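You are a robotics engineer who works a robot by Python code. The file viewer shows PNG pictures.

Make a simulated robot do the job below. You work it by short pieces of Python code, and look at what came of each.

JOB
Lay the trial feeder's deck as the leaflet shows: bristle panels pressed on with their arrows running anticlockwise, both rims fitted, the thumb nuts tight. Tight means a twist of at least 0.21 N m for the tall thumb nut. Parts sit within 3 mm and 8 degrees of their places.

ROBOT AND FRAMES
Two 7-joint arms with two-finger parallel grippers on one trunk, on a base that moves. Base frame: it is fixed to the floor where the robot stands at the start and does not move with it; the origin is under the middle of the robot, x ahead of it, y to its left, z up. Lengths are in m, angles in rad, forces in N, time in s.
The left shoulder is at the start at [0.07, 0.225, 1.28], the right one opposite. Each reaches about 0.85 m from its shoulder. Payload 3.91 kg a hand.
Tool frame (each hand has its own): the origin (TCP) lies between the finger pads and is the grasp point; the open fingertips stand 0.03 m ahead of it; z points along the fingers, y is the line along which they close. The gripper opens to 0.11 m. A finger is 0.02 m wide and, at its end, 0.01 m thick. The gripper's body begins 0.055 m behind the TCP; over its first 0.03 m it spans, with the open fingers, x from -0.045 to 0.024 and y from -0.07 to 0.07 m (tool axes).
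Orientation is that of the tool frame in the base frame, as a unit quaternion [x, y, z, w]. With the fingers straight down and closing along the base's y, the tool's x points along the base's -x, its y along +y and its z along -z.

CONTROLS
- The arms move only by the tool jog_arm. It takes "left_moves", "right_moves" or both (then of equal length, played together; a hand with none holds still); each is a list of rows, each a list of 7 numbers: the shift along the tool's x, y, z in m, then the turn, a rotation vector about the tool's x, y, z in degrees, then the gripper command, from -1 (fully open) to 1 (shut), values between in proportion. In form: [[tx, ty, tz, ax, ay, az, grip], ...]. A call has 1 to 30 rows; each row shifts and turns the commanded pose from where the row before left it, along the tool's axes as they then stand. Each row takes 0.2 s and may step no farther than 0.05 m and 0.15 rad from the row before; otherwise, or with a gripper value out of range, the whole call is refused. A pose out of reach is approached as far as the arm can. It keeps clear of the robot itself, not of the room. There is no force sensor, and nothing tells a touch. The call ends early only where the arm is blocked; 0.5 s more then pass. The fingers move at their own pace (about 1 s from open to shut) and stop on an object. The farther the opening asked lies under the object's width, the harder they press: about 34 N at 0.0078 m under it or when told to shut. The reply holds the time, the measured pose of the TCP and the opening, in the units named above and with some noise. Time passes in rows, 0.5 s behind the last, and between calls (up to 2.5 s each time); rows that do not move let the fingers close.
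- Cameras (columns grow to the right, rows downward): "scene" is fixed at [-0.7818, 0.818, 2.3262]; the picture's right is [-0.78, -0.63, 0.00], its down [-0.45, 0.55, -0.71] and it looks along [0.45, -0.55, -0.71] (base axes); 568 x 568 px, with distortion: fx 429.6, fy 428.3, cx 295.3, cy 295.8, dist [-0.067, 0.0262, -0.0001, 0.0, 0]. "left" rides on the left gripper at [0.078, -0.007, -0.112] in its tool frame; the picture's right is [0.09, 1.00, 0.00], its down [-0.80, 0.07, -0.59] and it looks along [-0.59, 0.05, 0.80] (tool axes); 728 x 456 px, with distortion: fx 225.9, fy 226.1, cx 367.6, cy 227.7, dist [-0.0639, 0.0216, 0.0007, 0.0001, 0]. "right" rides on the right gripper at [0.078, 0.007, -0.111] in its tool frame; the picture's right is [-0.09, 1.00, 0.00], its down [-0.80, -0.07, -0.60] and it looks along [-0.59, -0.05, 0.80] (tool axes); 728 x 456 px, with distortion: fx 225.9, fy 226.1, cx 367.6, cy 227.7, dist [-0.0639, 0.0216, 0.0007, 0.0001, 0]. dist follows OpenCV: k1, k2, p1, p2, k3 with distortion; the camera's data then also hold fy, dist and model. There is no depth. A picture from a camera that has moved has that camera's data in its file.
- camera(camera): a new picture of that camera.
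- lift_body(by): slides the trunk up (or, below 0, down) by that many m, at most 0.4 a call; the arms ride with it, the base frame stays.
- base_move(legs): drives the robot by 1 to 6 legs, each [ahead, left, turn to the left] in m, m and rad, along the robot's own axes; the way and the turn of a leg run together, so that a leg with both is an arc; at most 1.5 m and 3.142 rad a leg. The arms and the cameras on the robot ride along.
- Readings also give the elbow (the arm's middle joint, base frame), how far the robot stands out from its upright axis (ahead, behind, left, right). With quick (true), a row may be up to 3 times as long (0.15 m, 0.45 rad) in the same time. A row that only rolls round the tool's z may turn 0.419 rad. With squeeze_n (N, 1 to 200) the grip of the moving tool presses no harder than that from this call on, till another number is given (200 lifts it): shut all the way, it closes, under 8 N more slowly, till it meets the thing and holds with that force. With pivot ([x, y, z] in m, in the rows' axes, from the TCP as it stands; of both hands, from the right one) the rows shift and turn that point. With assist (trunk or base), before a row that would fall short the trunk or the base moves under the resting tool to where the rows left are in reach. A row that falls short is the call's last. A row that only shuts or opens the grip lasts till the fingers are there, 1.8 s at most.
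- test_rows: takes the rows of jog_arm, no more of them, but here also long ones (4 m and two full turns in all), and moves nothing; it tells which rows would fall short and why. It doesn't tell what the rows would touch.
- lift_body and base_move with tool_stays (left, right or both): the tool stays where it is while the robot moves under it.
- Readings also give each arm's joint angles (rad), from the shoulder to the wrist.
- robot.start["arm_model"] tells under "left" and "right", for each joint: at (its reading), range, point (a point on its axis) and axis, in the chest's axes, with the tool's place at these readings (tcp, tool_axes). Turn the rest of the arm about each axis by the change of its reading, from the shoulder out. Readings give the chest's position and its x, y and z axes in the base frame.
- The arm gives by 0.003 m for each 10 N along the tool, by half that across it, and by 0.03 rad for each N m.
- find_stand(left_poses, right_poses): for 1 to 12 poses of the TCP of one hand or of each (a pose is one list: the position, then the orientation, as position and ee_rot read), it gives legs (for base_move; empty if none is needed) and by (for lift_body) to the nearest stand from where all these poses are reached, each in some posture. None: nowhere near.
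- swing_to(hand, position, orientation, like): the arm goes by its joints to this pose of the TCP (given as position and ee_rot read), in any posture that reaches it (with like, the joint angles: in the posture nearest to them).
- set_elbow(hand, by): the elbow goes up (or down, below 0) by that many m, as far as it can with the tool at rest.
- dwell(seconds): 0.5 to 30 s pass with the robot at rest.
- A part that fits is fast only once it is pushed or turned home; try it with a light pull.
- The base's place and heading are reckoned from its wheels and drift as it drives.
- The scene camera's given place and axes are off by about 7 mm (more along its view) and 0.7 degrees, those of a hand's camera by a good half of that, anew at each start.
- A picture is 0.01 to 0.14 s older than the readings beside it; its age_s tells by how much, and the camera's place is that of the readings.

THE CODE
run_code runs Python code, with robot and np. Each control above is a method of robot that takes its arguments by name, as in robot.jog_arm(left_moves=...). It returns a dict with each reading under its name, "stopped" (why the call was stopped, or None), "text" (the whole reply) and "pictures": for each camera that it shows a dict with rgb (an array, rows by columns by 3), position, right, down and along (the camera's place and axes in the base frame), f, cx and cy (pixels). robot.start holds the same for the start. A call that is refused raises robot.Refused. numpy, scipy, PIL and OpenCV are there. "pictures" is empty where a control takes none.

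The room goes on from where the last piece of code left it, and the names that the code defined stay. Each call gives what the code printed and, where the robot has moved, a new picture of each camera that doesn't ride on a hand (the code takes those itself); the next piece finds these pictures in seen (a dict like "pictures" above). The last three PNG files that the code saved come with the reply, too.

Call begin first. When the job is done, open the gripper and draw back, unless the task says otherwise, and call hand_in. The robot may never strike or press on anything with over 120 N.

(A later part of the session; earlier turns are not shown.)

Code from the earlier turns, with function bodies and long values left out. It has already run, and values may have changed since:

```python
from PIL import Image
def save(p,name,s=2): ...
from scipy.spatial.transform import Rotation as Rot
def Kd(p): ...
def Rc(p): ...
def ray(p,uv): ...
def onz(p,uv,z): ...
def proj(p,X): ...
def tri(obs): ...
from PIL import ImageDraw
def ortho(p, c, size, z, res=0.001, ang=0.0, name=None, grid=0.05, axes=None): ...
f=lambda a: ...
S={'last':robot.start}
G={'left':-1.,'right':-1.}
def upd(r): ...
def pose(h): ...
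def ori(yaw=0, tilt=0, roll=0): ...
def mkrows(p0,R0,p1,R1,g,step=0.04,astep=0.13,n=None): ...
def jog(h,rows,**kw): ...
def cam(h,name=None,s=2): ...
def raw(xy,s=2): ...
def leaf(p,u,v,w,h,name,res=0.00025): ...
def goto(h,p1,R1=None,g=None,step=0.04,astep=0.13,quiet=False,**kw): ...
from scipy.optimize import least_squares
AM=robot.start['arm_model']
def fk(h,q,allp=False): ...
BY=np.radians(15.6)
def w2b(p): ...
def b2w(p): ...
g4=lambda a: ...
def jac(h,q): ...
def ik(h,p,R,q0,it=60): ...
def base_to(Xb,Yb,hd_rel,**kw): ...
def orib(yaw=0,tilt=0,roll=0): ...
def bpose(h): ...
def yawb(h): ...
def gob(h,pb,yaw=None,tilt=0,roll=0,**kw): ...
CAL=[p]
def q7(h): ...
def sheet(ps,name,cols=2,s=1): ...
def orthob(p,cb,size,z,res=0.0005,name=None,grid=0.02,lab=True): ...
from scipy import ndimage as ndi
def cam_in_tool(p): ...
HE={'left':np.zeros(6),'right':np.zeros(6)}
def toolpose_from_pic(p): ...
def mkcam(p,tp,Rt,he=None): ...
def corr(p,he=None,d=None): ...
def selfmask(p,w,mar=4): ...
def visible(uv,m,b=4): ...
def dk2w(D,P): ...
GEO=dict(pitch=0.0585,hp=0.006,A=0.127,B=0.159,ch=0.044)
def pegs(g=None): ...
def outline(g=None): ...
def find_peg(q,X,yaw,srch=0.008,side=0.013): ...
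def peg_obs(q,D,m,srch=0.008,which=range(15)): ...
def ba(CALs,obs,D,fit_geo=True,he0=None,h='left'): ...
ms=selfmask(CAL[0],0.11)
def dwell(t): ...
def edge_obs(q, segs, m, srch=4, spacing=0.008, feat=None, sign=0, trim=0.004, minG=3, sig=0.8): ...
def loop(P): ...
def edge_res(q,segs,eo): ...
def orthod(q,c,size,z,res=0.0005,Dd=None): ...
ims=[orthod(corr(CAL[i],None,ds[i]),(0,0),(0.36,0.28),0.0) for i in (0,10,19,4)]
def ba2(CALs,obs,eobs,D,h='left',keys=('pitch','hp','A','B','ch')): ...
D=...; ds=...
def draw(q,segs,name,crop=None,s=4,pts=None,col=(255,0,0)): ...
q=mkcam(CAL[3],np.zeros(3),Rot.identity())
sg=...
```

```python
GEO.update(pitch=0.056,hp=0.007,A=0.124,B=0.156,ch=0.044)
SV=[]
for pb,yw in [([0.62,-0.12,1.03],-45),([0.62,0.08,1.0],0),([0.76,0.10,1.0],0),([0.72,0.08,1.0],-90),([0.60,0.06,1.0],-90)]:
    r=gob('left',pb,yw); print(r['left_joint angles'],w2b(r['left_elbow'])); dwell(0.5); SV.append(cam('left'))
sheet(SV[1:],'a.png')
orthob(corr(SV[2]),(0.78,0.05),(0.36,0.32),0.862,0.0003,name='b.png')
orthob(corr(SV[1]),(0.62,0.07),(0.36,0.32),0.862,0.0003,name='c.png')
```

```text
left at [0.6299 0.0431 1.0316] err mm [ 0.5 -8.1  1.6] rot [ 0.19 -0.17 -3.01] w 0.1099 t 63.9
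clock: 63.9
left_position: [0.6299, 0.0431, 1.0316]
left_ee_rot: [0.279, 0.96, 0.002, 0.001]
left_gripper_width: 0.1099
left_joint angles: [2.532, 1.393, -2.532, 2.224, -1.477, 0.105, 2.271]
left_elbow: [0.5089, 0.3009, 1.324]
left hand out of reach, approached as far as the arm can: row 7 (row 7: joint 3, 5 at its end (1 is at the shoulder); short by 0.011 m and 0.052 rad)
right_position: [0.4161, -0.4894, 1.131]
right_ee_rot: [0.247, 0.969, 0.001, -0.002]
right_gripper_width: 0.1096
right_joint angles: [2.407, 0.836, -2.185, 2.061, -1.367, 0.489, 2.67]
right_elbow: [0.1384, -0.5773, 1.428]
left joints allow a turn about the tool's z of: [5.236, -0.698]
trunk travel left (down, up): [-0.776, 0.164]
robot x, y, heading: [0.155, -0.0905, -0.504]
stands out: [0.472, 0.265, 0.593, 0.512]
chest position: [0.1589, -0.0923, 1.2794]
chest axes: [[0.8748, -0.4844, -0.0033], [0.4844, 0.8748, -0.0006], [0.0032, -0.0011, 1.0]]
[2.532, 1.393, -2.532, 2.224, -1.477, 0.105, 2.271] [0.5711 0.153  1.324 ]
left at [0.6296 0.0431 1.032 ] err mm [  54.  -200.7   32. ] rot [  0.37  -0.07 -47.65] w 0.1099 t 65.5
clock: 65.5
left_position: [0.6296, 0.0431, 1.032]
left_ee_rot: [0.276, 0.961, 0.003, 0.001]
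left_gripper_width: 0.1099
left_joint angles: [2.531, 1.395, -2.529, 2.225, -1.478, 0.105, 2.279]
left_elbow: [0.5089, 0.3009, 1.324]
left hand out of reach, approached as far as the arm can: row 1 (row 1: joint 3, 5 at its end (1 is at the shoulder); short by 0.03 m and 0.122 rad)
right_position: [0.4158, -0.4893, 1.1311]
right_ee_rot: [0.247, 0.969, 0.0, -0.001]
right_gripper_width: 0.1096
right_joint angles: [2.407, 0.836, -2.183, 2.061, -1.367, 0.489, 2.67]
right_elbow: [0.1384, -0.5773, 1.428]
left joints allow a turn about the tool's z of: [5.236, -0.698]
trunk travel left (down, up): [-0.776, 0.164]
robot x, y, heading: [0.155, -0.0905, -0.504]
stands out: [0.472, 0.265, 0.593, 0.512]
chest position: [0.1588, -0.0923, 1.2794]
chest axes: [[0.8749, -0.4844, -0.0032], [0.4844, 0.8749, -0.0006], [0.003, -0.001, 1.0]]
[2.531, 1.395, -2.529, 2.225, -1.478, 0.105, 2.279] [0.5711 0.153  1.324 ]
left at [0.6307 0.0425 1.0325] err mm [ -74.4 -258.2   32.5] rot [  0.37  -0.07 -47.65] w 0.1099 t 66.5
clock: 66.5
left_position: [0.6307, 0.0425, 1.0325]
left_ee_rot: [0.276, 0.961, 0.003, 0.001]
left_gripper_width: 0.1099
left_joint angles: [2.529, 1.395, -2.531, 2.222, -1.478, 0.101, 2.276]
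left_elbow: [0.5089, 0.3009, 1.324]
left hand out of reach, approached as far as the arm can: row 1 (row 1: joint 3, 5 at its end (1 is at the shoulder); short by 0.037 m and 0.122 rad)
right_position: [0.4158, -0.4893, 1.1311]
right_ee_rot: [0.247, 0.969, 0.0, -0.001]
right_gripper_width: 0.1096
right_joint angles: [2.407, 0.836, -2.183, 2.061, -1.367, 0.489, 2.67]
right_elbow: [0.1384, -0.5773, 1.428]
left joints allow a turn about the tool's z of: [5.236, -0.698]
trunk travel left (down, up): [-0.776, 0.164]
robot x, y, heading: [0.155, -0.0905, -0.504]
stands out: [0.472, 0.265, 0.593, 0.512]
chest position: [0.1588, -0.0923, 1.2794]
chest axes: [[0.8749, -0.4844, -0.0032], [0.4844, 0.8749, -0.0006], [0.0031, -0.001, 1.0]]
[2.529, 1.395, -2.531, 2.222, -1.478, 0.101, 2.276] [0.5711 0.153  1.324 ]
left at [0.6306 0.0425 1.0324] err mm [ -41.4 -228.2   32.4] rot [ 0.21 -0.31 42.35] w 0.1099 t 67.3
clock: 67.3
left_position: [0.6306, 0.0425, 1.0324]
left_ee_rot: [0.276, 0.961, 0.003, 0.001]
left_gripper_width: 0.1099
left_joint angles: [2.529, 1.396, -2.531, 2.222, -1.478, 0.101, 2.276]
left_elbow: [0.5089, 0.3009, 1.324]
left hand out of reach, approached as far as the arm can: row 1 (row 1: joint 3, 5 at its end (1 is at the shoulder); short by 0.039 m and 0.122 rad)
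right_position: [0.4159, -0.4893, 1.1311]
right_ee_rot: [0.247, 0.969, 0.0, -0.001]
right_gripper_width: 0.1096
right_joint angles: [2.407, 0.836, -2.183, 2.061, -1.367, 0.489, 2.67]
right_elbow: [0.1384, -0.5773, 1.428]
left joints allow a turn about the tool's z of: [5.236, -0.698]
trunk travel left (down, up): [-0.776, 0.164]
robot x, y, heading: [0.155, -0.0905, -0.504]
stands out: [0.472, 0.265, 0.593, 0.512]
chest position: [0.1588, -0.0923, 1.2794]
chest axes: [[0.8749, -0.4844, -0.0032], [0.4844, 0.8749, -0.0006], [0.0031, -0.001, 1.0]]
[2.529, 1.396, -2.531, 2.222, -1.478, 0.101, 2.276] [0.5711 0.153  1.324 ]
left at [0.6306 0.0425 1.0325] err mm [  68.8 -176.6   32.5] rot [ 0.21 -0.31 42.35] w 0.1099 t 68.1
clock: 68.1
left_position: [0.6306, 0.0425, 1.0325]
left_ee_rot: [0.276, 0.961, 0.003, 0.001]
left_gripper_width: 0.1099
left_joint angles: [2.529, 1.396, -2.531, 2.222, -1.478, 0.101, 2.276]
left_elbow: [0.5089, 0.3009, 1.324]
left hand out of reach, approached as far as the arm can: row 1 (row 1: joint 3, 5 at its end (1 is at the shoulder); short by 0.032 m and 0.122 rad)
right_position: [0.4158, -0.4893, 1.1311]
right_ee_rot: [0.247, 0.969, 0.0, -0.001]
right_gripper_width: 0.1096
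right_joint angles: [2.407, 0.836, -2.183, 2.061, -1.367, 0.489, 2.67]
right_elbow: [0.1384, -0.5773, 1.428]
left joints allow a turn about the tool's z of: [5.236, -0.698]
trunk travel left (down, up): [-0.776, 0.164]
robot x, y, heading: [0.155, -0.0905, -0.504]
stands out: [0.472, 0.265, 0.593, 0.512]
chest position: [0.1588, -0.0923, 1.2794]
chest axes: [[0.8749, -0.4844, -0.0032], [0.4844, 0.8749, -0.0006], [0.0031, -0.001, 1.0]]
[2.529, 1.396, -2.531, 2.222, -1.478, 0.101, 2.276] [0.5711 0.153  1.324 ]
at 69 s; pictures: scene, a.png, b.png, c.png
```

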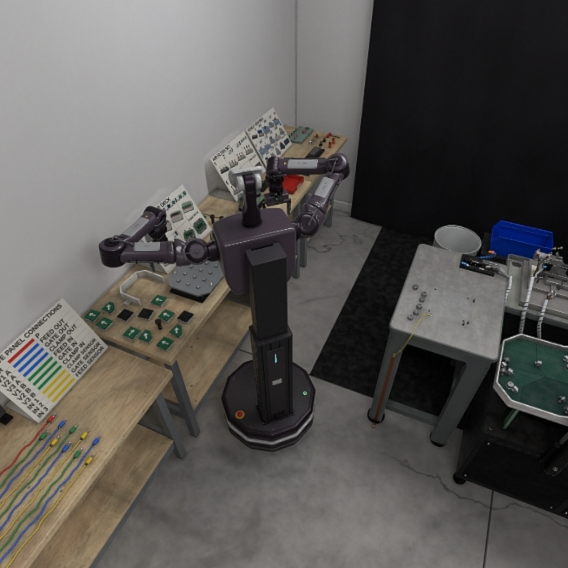

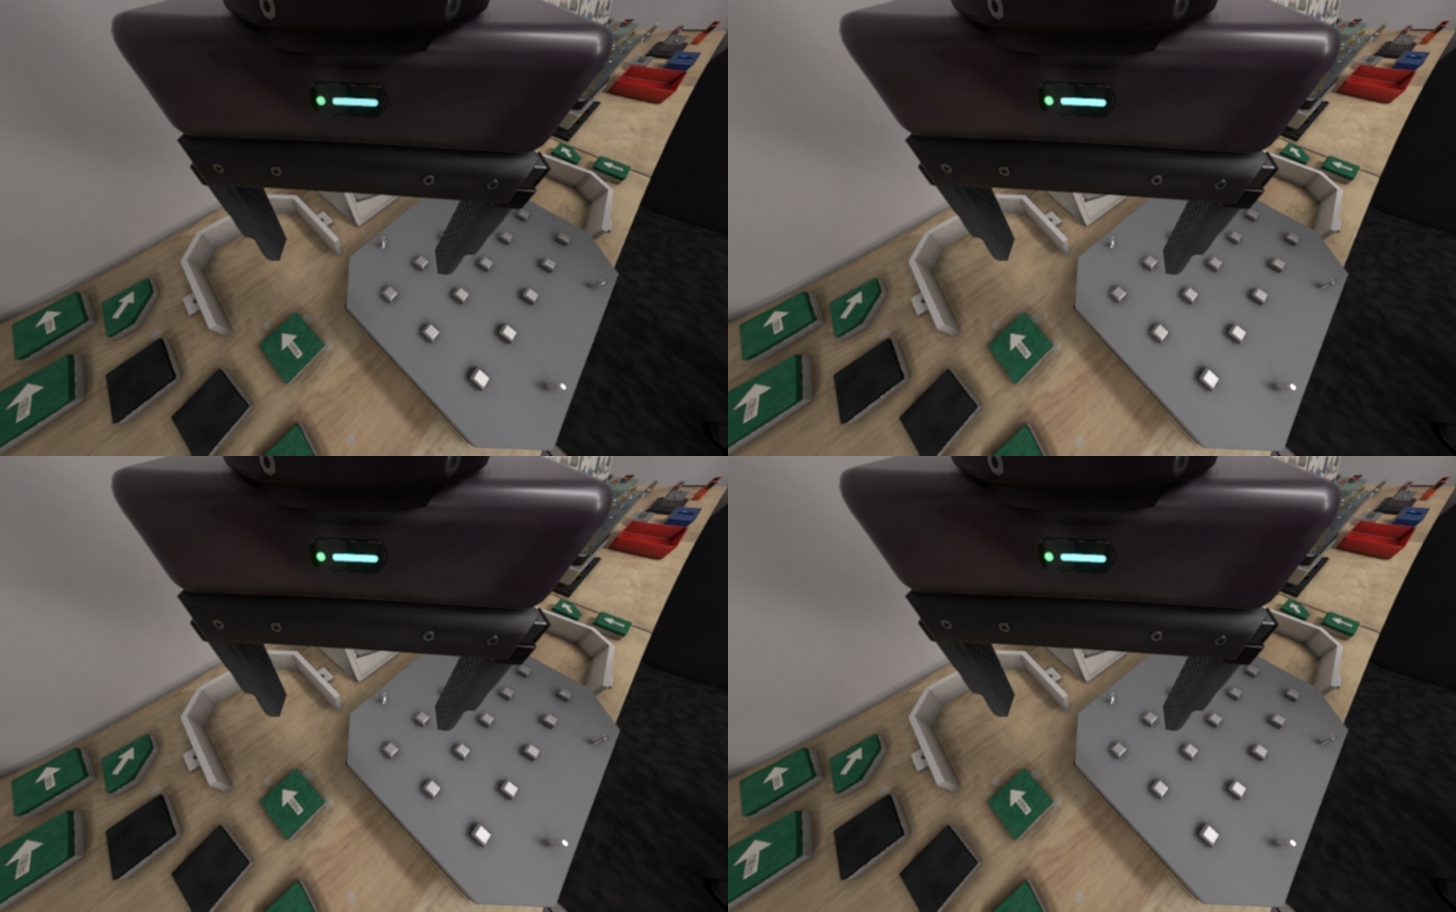

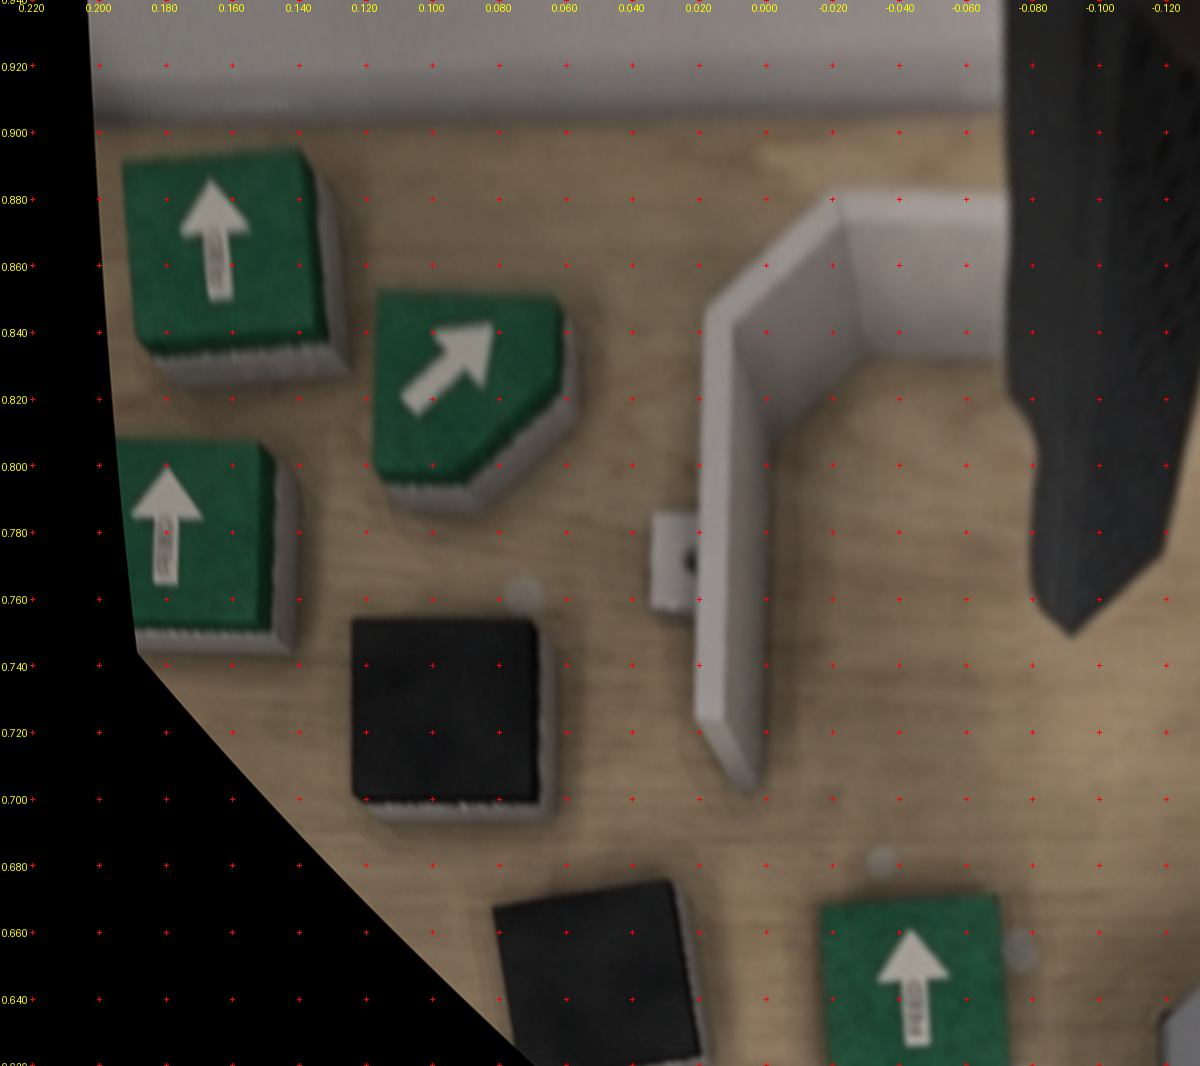

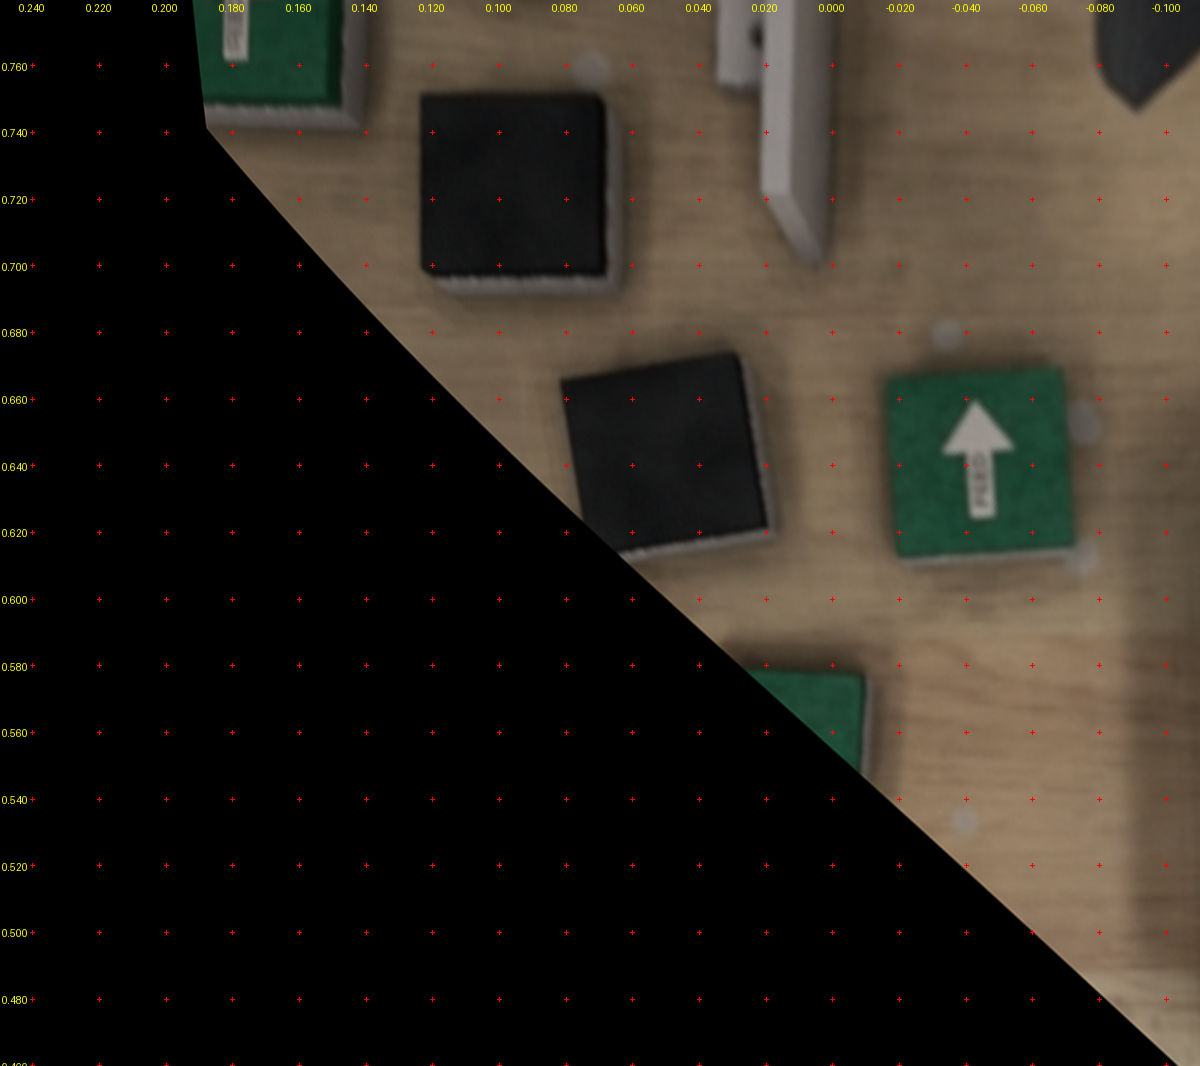

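```python
def chest():
    r=S['last']; return np.array(r['chest position']),np.array(r['chest axes']).T
def tochest(pb,Rw,stand=None,zc=None):
    if stand is None:
        c,C=chest(); c=c.copy()
    else:
        C=Rot.from_euler('z',BY+np.radians(stand[2])).as_matrix(); c=b2w([stand[0],stand[1],1.28])+C@np.array([0.005,0,0])
    if zc is not None: c[2]=zc
    return C.T@(b2w(pb)-c),C.T@Rw.as_matrix(),c,C
def ikfree(h,p,R,q,it=20):
    q=np.array(q,float)
    for k in range(it):
        pp,RR,J=jac(h,q); e=np.r_[p-pp,0.3*Rot.from_matrix(R@RR.T).as_rotvec()]; J[3:]*=0.3
        if np.linalg.norm(e)<1e-5: break
        dq=J.T@np.linalg.solve(J@J.T+1e-5*np.eye(6),e); m=np.abs(dq).max()
        q=q+dq*min(1,0.3/m)
    return q,np.linalg.norm(e)
def manifold(h,p,R,q0,n=60,st=0.1):
    lo,hi=np.array(AM[h]['range']).T
    q0,e=ikfree(h,p,R,q0,80)
    if e>1e-3: return []
    res=[]
    for sg in (1,-1):
        q=q0.copy(); prev=None; L=[]
        for i in range(n):
            J=jac(h,q)[2]; v=np.linalg.svd(J)[2][-1]
            if prev is None: v=v*sg
            elif v@prev<0: v=-v
            prev=v; q,e=ikfree(h,p,R,q+st*v,6)
            L.append((q.copy(),np.minimum(q-lo,hi-q)[:6].min(),fk(h,q,True)[2][3]))
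        res=L[::-1]+res if sg==1 else res+L
    return res
for zc in (1.28,1.38):
  for pb in ([0.60,-0.27,0.93],[0.62,-0.12,1.0],[0.62,0.1,0.9],[0.85,0.15,0.9]):
    p_,R_,c,C=tochest(pb,orib(-90),zc=zc)
    M=manifold('left',p_,R_,[1.2,0.9,-1.7,1.8,-1.1,-0.3,1.5],40)
    print(zc,pb,len(M))
    for q,m,e in M[::5]:
        if m>0: print('   ',np.round(q,2),round(m,2),np.round(w2b(C@e+c),2))
```

```text
1.28 [0.6, -0.27, 0.93] 80
    [ 1.9   0.79 -2.3   1.89 -1.03  0.07  1.82] 0.27 [ 0.63 -0.02  1.34]
    [ 1.65  0.89 -1.96  1.86 -1.24 -0.05  1.74] 0.23 [ 0.63 -0.    1.29]
    [ 1.32  0.92 -1.54  1.83 -1.45 -0.19  1.66] 0.02 [0.63 0.01 1.23]
1.28 [0.62, -0.12, 1.0] 80
    [ 2.18  1.45 -2.27  2.18 -1.45 -0.    1.48] 0.01 [0.57 0.16 1.3 ]
1.28 [0.62, 0.1, 0.9] 80
    [-0.68  2.43 -0.93  2.11  0.2   0.1   1.28] 0.14 [0.58 0.03 1.44]
    [-0.36  2.27 -0.98  2.11 -0.11  0.11  1.13] 0.3 [0.55 0.1  1.44]
    [-0.01  2.14 -1.11  2.1  -0.38  0.08  1.01] 0.41 [0.52 0.16 1.43]
    [ 0.37  2.07 -1.31  2.09 -0.6   0.04  0.9 ] 0.42 [0.49 0.21 1.4 ]
    [ 0.76  2.04 -1.53  2.07 -0.79 -0.01  0.82] 0.44 [0.47 0.24 1.37]
    [ 1.22  2.06 -1.81  2.05 -1.01 -0.1   0.72] 0.46 [0.44 0.26 1.32]
    [ 1.61  2.13 -2.01  2.03 -1.21 -0.19  0.65] 0.25 [0.42 0.27 1.27]
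    [ 1.98  2.25 -2.14  1.99 -1.45 -0.33  0.57] 0.02 [0.39 0.27 1.2 ]
1.28 [0.85, 0.15, 0.9] 80
    [ 1.83  1.42 -2.46  0.94 -1.06  0.39  0.38] 0.1 [0.58 0.15 1.28]
    [ 1.54  1.44 -2.08  0.9  -1.14  0.32  0.31] 0.33 [0.58 0.15 1.27]
    [ 1.18  1.44 -1.62  0.87 -1.21  0.23  0.25] 0.26 [0.58 0.16 1.26]
    [ 0.89  1.43 -1.23  0.83 -1.26  0.16  0.19] 0.21 [0.57 0.16 1.25]
    [ 0.62  1.4  -0.84  0.8  -1.32  0.05  0.12] 0.14 [0.57 0.16 1.23]
    [ 0.41  1.34 -0.44  0.74 -1.4  -0.13  0.04] 0.07 [0.57 0.16 1.22]
1.38 [0.6, -0.27, 0.93] 80
    [ 1.68  0.66 -2.4   1.71 -0.81 -0.01  1.79] 0.17 [ 0.63 -0.07  1.39]
    [ 1.46  0.79 -2.06  1.68 -1.01 -0.14  1.65] 0.45 [ 0.63 -0.03  1.35]
    [ 1.16  0.85 -1.64  1.64 -1.21 -0.29  1.53] 0.26 [ 0.62 -0.    1.29]
    [ 0.9   0.84 -1.27  1.61 -1.36 -0.44  1.44] 0.11 [0.6  0.01 1.25]
1.38 [0.62, -0.12, 1.0] 80
    [ 0.32  1.31 -0.59  2.01 -1.44 -0.33  1.31] 0.02 [0.56 0.16 1.3 ]
    [ 0.62  1.38 -0.95  2.02 -1.35 -0.28  1.34] 0.12 [0.57 0.15 1.33]
    [ 0.95  1.41 -1.32  2.03 -1.29 -0.24  1.36] 0.18 [0.58 0.15 1.35]
    [ 1.36  1.41 -1.76  2.04 -1.22 -0.21  1.38] 0.24 [0.58 0.15 1.36]
    [ 1.69  1.39 -2.13  2.05 -1.17 -0.18  1.4 ] 0.3 [0.59 0.14 1.38]
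    [ 2.    1.32 -2.5   2.06 -1.08 -0.14  1.43] 0.07 [0.59 0.13 1.4 ]
1.38 [0.62, 0.1, 0.9] 80
    [-0.89  2.06 -0.61  1.88 -0.02 -0.    1.17] 0.27 [0.6  0.1  1.45]
    [-0.54  1.89 -0.76  1.87 -0.24 -0.02  1.02] 0.61 [0.57 0.15 1.44]
    [-0.16  1.8  -1.02  1.87 -0.38 -0.04  0.93] 0.65 [0.55 0.18 1.43]
    [ 0.22  1.77 -1.32  1.86 -0.47 -0.07  0.86] 0.65 [0.54 0.2  1.42]
    [ 0.6   1.76 -1.64  1.85 -0.54 -0.09  0.81] 0.66 [0.53 0.21 1.41]
    [ 1.05  1.79 -2.01  1.85 -0.63 -0.12  0.75] 0.56 [0.51 0.23 1.4 ]
    [ 1.44  1.85 -2.29  1.84 -0.73 -0.16  0.68] 0.28 [0.49 0.24 1.38]
    [ 1.81  1.99 -2.49  1.81 -0.9  -0.25  0.56] 0.08 [0.45 0.26 1.34]
    [ 2.11  2.22 -2.53  1.78 -1.13 -0.41  0.4 ] 0.04 [0.41 0.26 1.28]
    [ 2.35  2.46 -2.45  1.74 -1.36 -0.62  0.25] 0.11 [0.37 0.23 1.21]
1.38 [0.85, 0.15, 0.9] 80
    [ 1.22  1.23 -2.26  0.74 -0.67  0.58  0.62] 0.3 [0.6  0.11 1.33]
    [ 1.    1.22 -1.83  0.63 -0.88  0.47  0.4 ] 0.59 [0.6  0.11 1.31]
    [ 0.84  1.18 -1.46  0.52 -1.03  0.35  0.2 ] 0.44 [0.59 0.11 1.29]
    [ 0.74  1.12 -1.12  0.37 -1.14  0.16 -0.02] 0.32 [0.59 0.1  1.28]
    [ 0.71  1.06 -0.78  0.23 -1.2  -0.08 -0.23] 0.19 [0.59 0.08 1.27]
    [ 0.62  1.05 -0.4   0.22 -1.2  -0.35 -0.38] 0.18 [0.59 0.09 1.26]
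    [ 0.48  1.03 -0.01  0.28 -1.18 -0.6  -0.49] 0.25 [0.58 0.1  1.25]
    [ 0.36  0.97  0.36  0.38 -1.14 -0.85 -0.62] 0.33 [0.56 0.11 1.23]
    [ 0.28  0.86  0.69  0.5  -1.04 -1.11 -0.79] 0.42 [0.54 0.1  1.21]
at 69 s; pictures: none, as the robot has not moved
```

```python
class Short(Exception): pass
def run_rows(h,rows,test=True,**kw):
    for i in range(0,len(rows),30):
        rr=rows[i:i+30]
        if test:
            t=robot.test_rows(**{h+'_moves':rr})
            if 'every row is in reach' not in t['text']: raise Short('test: '+t['text'])
        r=jog(h,rr,**kw)
        if r['stopped'] or 'out of reach' in r['text']: raise Short(r['text'])
    return r
def goto(h,p1,R1=None,g=None,step=0.04,astep=0.13,quiet=False,test=True,**kw):
    p0,R0=pose(h)
    if R1 is None: R1=R0
    if g is None: g=G[h]
    r=run_rows(h,mkrows(p0,R0,p1,R1,g,step,astep),test,**kw)
    p,R=pose(h); e=w2b(p-np.array(p1))*1000
    if not quiet: print(h,'at',w2b(p),'yaw %.1f'%yawb(h),'err',np.round(e,1),'q',np.round(r[h+'_joint angles'],2),'w',r[h+'_gripper_width'],'t',r['clock'])
    return r
def bestq(h,pb,Rw,q0,zc=None,stand=None,q7want=None):
    p_,R_,c,C=tochest(pb,Rw,stand,zc); M=manifold(h,p_,R_,q0,30)
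    if not M: return None,-9
    lo,hi=np.array(AM[h]['range']).T
    q,m,e=max(M,key=lambda a:min(a[1],0.45)-0.05*abs(a[0][2]+1.5)); return q,m
def swing_path(h,q1):
    q0=np.array(S['last'][h+'_joint angles']); c,C=chest()
    for s in np.linspace(0,1,6):
        p,R,pts,_=fk(h,q0+s*(q1-q0),True); print('  tcp',np.round(w2b(C@p+c),3),'z',np.round(w2b(C@R[:,2]),2),'elbow',np.round(w2b(C@pts[3]+c),2))
r=upd(robot.lift_body(by=0.10)); print(r['chest position'],bpose('left')[0])
qq,m=bestq('left',[0.62,-0.05,1.08],orib(-45),[1.0,1.4,-1.4,2,-1.3,-0.2,2.0]); print(qq,m); swing_path('left',qq)
```

```text
[0.1604, -0.0925, 1.3798] [ 0.6191 -0.1274  1.1302]
[ 0.3628  1.8602 -0.6732  2.2506 -1.1747  0.0308  2.1035] 0.26262646015311386
  tcp [ 0.617 -0.125  1.133] z [ 0.01  0.   -1.  ] elbow [0.57 0.16 1.42]
  tcp [ 0.592 -0.138  1.105] z [-0.09 -0.08 -0.99] elbow [0.57 0.17 1.39]
  tcp [ 0.584 -0.129  1.086] z [-0.13 -0.14 -0.98] elbow [0.56 0.18 1.38]
  tcp [ 0.59  -0.103  1.076] z [-0.12 -0.14 -0.98] elbow [0.54 0.2  1.39]
  tcp [ 0.605 -0.07   1.075] z [-0.06 -0.09 -0.99] elbow [0.53 0.21 1.42]
  tcp [ 0.62 -0.05  1.08] z [-0. -0. -1.] elbow [0.53 0.2  1.45]
at 70 s; pictures: scene
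```

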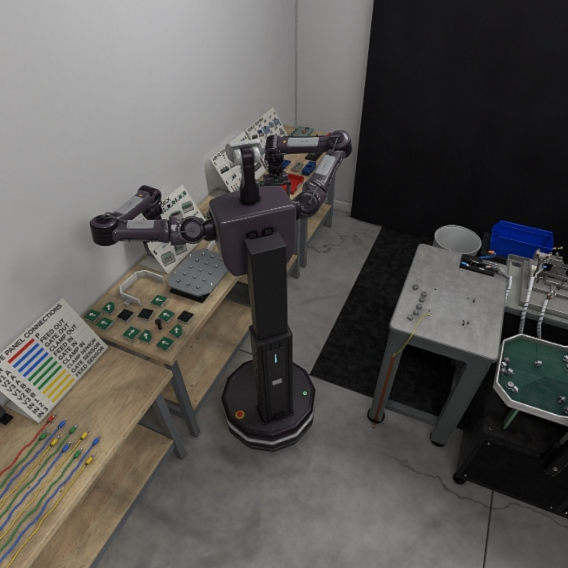

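```python
def swing(h,pb,Rw,like):
    r=upd(robot.swing_to(hand=h,position=list(map(float,b2w(pb))),orientation=list(map(float,Rw.as_quat())),like=list(map(float,like))))
    print('swing',r['stopped'],bpose(h)[0],r[h+'_joint angles']); return r
qq,m=bestq('left',[0.62,-0.08,1.03],orib(-45),[1.0,1.4,-1.4,2,-1.3,-0.2,2.0]); print(qq,m)
swing('left',[0.62,-0.08,1.03],orib(-45),qq)
SV=[]
for pb,yw in [([0.62,0.08,1.0],0),([0.76,0.10,1.0],0),([0.74,0.08,1.0],-90),([0.60,0.06,1.0],-90)]:
    r=gob('left',pb,yw); dwell(0.5); SV.append(cam('left'))
sheet(SV,'a.png')
orthob(corr(SV[1]),(0.80,0.05),(0.36,0.28),0.865,0.0003,name='b.png')
orthob(corr(SV[3]),(0.58,0.05),(0.30,0.36),0.865,0.0003,name='c.png')
```

```text
[-0.3006  1.7479 -0.1327  2.1588 -1.1127 -0.0918  2.1452] 0.35337872546749893
swing None [ 0.6213 -0.0803  1.0316] [-0.243, 1.724, -0.192, 2.162, -1.119, -0.115, 2.136]
left at [0.62   0.0809 0.9978] yaw -0.1 err [-0.   0.9 -2.2] q [ 0.07  2.09 -1.1   2.11 -0.47  0.04  2.58] w 0.1099 t 79.5
left at [0.7575 0.0999 1.0011] yaw 0.0 err [-2.5 -0.1  1.1] q [-0.07  1.87 -0.75  1.6  -0.74  0.28  2.4 ] w 0.1099 t 81.3
left at [0.7408 0.0796 0.9985] yaw -90.2 err [ 0.8 -0.4 -1.5] q [-0.37  2.04 -0.65  1.71 -0.48  0.31  1.03] w 0.1099 t 84.9
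left at [0.5993 0.0583 0.9987] yaw -89.9 err [-0.7 -1.7 -1.3] q [-0.2   2.17 -0.95  2.2  -0.32 -0.01  1.13] w 0.1099 t 86.7
at 87 s; pictures: scene, a.png, b.png, c.png
```

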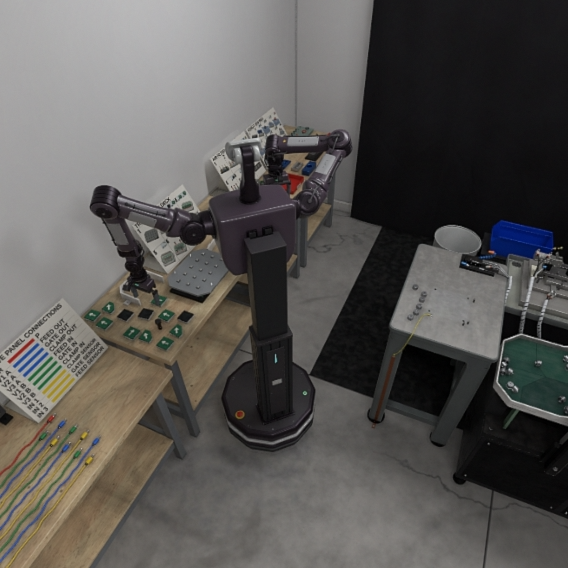

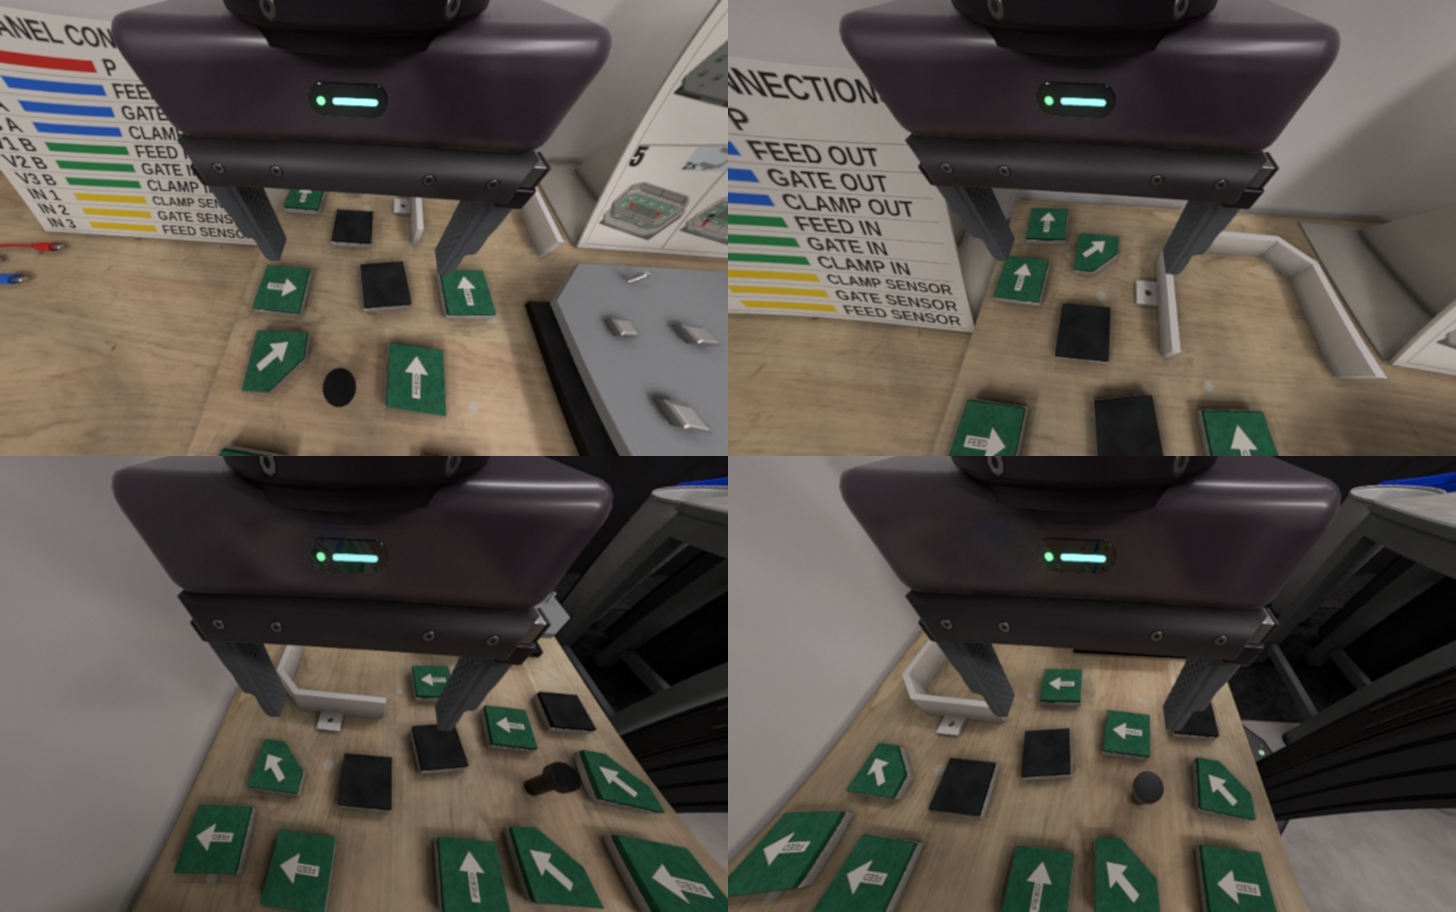

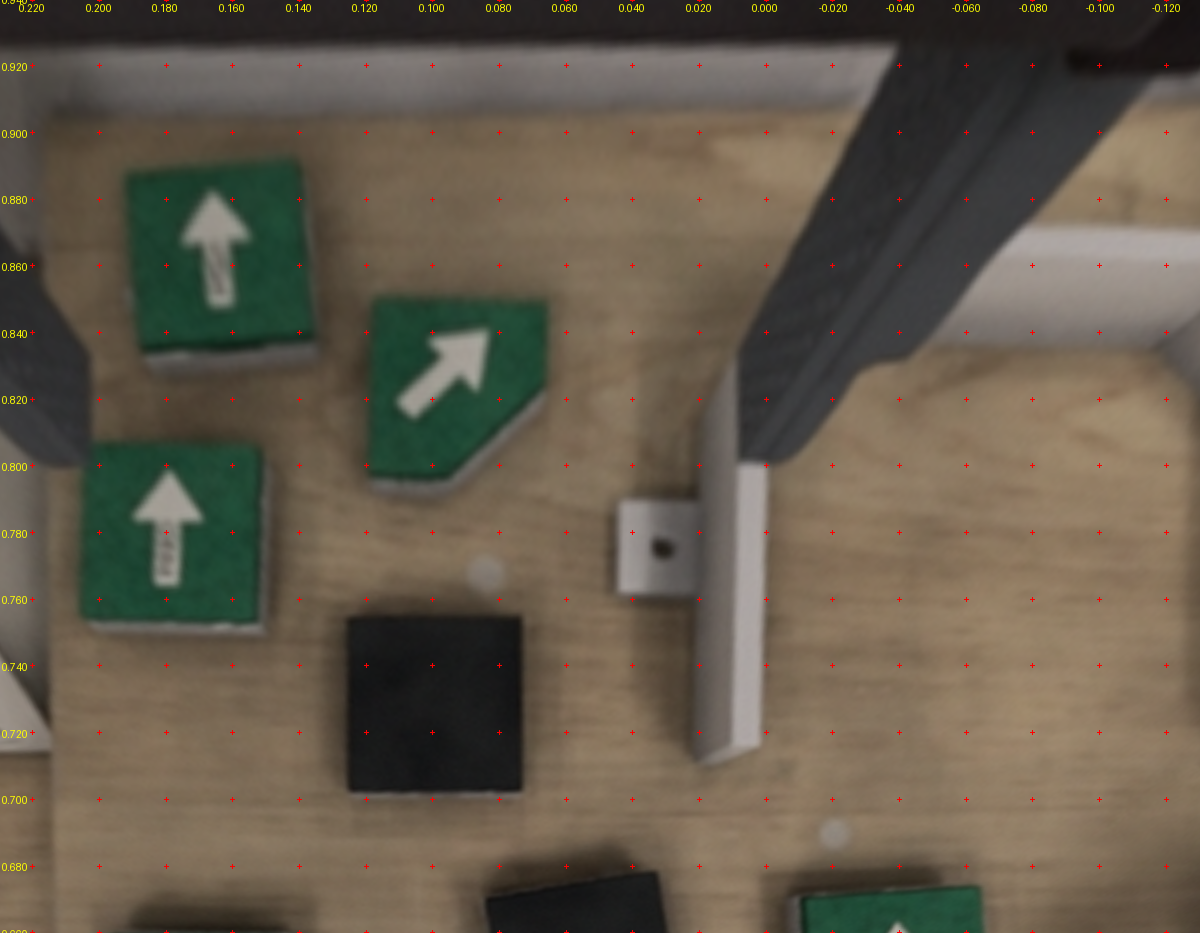

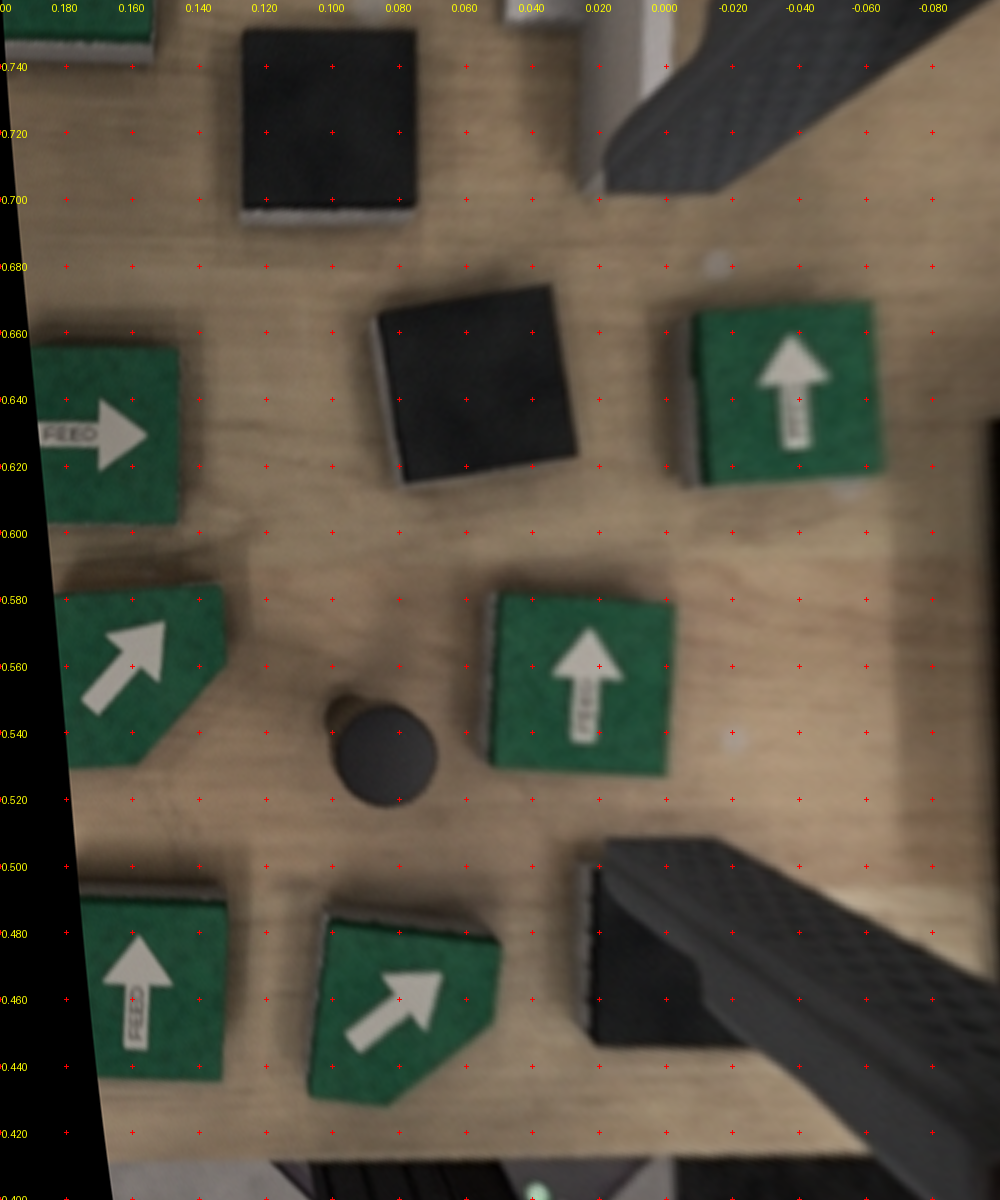

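```python
def blob(q,Xb,z,rad=0.03,kind='arrow'):
    X=b2w([Xb[0],Xb[1],z]); res=0.00025
    if not visible(proj(q,X+np.array([[a,b,0] for a in(-.6,.6) for b in(-.6,.6)])*rad),ms,2).all(): return None
    im=ortho(q,X,2*rad,z,res,ang=BY).astype(np.float32); o=(im.shape[0]-1)/2
    if kind=='arrow':
        f=im[...,0]; c=f[int(o)-20:int(o)+20,int(o)-20:int(o)+20]; th=(np.percentile(c,90)+np.percentile(f[int(o)-70:int(o)+70,int(o)-70:int(o)+70],20))/2
    else:
        f=ndi.gaussian_filter(im[...,2],2); th=(np.percentile(f,96)+np.median(f))/2
    lab,n=ndi.label(f>th); cm=np.array(ndi.center_of_mass(f>th,lab,range(1,n+1))); ar=ndi.sum(f>th,lab,range(1,n+1))
    k=np.argmin(np.hypot(*(cm-o).T)+1e3*(ar<300))
    i,j=cm[k]; return proj(q,b2w([Xb[0]-(i-o)*res,Xb[1]-(j-o)*res,z]))[0]
QS=[corr(p) for p in SV]
for nm,Xb,z,rad,kind in [('S1',(0.866,0.166),.86,.03,'arrow'),('S2',(0.781,0.18),.86,.03,'arrow'),('C1',(0.828,0.096),.86,.03,'arrow'),('S4',(0.643,-0.041),.86,.03,'arrow'),('S5',(0.555,0.023),.86,.03,'arrow'),('S3',(0.629,0.173),.86,.03,'arrow'),('C2',(0.56,0.162),.86,.03,'arrow'),('d1',(0.685,-0.027),.846,.014,'dot'),('d2',(0.538,-0.032),.846,.014,'dot'),('d3',(0.772,0.081),.846,.014,'dot')]:
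    ob=[(q,blob(q,Xb,z,rad,kind)) for q in QS]; ob=[o for o in ob if o[1] is not None]
    if len(ob)>1:
        X,e=tri(ob); print(nm,w2b(X),e)
Image.fromarray(np.clip(SV[3]['rgb'][::-1,::-1][270:456,0:280]*1.5,0,255).astype(np.uint8)).resize((1400,930),Image.BICUBIC).save('a.png')
```

```text
S1 [0.8729 0.167  0.8562] [array([-0.4,  0.1]), array([-0.2, -0.8]), array([ 0.6, -0.1])]
C1 [0.8346 0.0952 0.8561] [array([-0.3, -0. ]), array([-0.1, -0.5]), array([0.3, 0.1])]
S5 [0.5537 0.0206 0.8573] [array([-0.2,  0.3]), array([-0.2, -0.2])]
C2 [0.5598 0.1628 0.8564] [array([-0.9,  0.3]), array([-1. , -1.2])]
d1 [ 0.6917 -0.0349  0.8335] [array([-0.1,  0.2]), array([-0.1, -0.1])]
d2 [ 0.5321 -0.0376  0.8391] [array([-0.2,  0.4]), array([-0.2, -0.2])]
d3 [0.7792 0.083  0.8376] [array([-0.3,  0.1]), array([-0.2, -0.4]), array([0.1, 0.1])]
at 87 s; pictures: a.png
```

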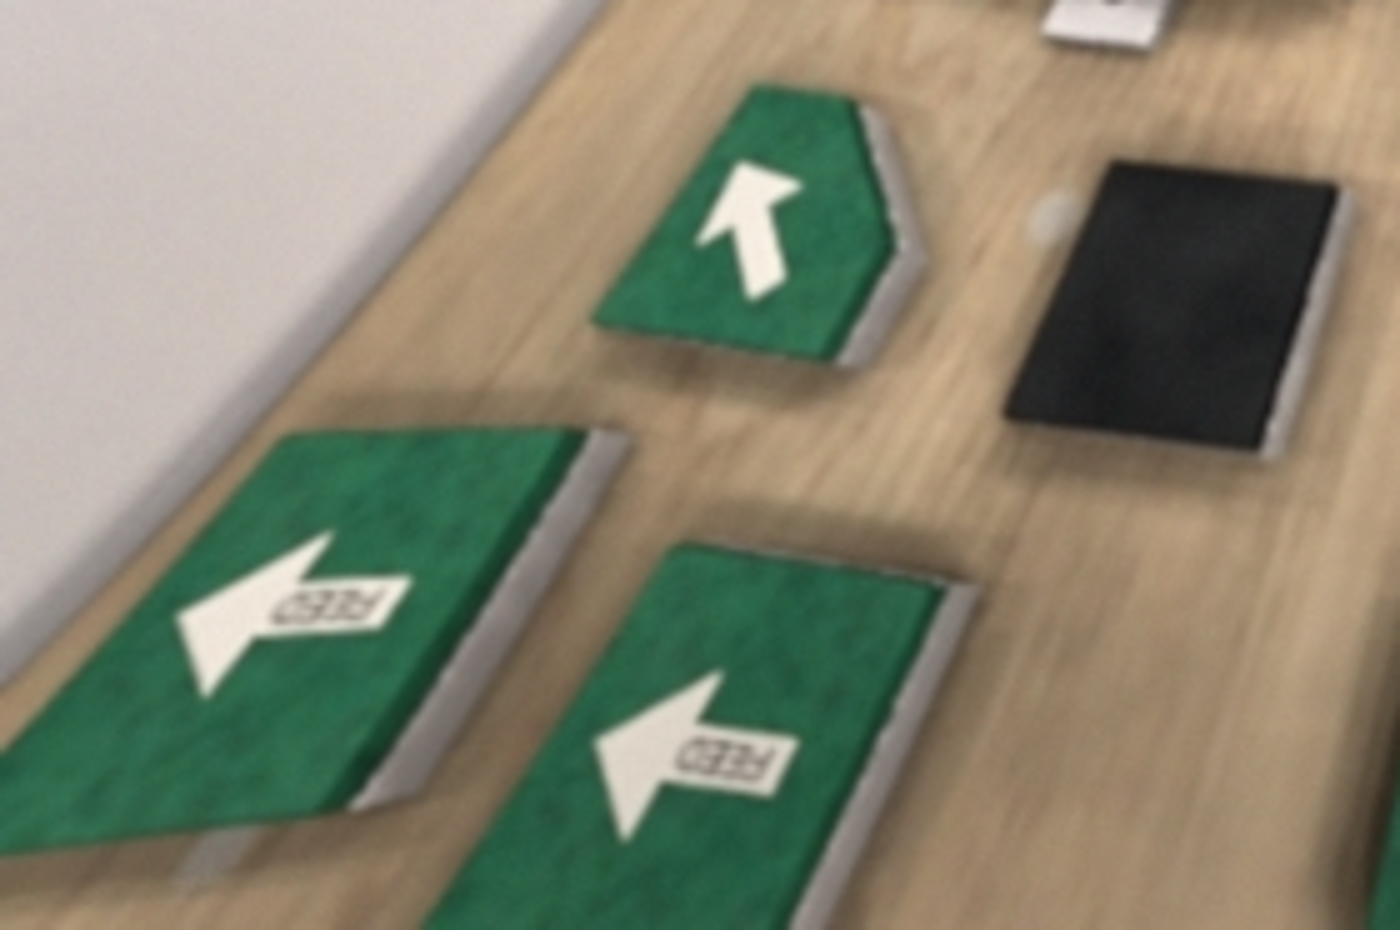

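```python
PG=dict(s=0.0545,tg=0.006,c=0.030,T=0.017)
def ppoly(kind,g=None):
    g=g or PG; a=g['s']/2; c=g['c']
    # ccw seen from above; panel frame x = arrow (square); corner: chamfer at (-x,-y), arrow to (+x,-y)
    if kind=='C': return np.array([[a,-a,0],[a,a,0],[-a,a,0],[-a,-a+c,0],[-a+c,-a,0]])
    return np.array([[a,-a,0],[a,a,0],[-a,a,0],[-a,-a,0]])
def psegs(kind,t,R,cpos,g=None):
    g=g or PG; P=ppoly(kind,g); out=[]
    cl=R.inv().apply(cpos-t)
    for a,b in loop(P):
        n=np.array([(b-a)[1],-(b-a)[0],0]); dz=np.array([0,0,-g['tg']]) if n@(cl-a)>0 else 0
        out.append((R.apply(a+dz)+t,R.apply(b+dz)+t))
    return out
def lin(p): return p['rgb'].astype(np.float32)
def pfeat(p,kind):
    im=lin(p)
    return -im[...,0]   # red channel is dark on both green and black
def pedges(q,kind,t,R,m,srch):
    return edge_obs(q,psegs(kind,t,R,q['position']),m,srch=srch,spacing=0.004,feat=pfeat(q,kind),sign=1,trim=0.004,minG=2,sig=0.6)
def Rz(a): return Rot.from_euler('z',a)
PAN={'S1':(0.871,0.166,4),'S2':(0.781,0.180,0),'C1':(0.830,0.093,0),'K1':(0.731,0.099,0),'K2':(0.645,0.054,9),'S4':(0.643,-0.042,3),'S5':(0.555,0.021,-4),'S3':(0.629,0.173,-90),'C2':(0.557,0.160,4),'S6':(0.458,0.158,-2),'C3':(0.452,0.076,-8),'K3':(0.469,-0.010,0)}
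PAN={k:np.r_[b2w([v[0],v[1],0.8565]),BY+np.radians(v[2])] for k,v in PAN.items()}
q=QS[1]; k='C1'
eo=pedges(q,k[0],PAN[k][:3],Rz(PAN[k][3]),ms,5); print(len(eo))
sg=[];pts=[]
for k in PAN:
    sg+=psegs(k[0],PAN[k][:3],Rz(PAN[k][3]),q['position']); pts+=[o[2] for o in pedges(q,k[0],PAN[k][:3],Rz(PAN[k][3]),ms,4)]
draw(q,sg,'a.png',(200,190,560,456),4,pts=np.array(pts))
```

```text
43
at 87 s; pictures: a.png
```

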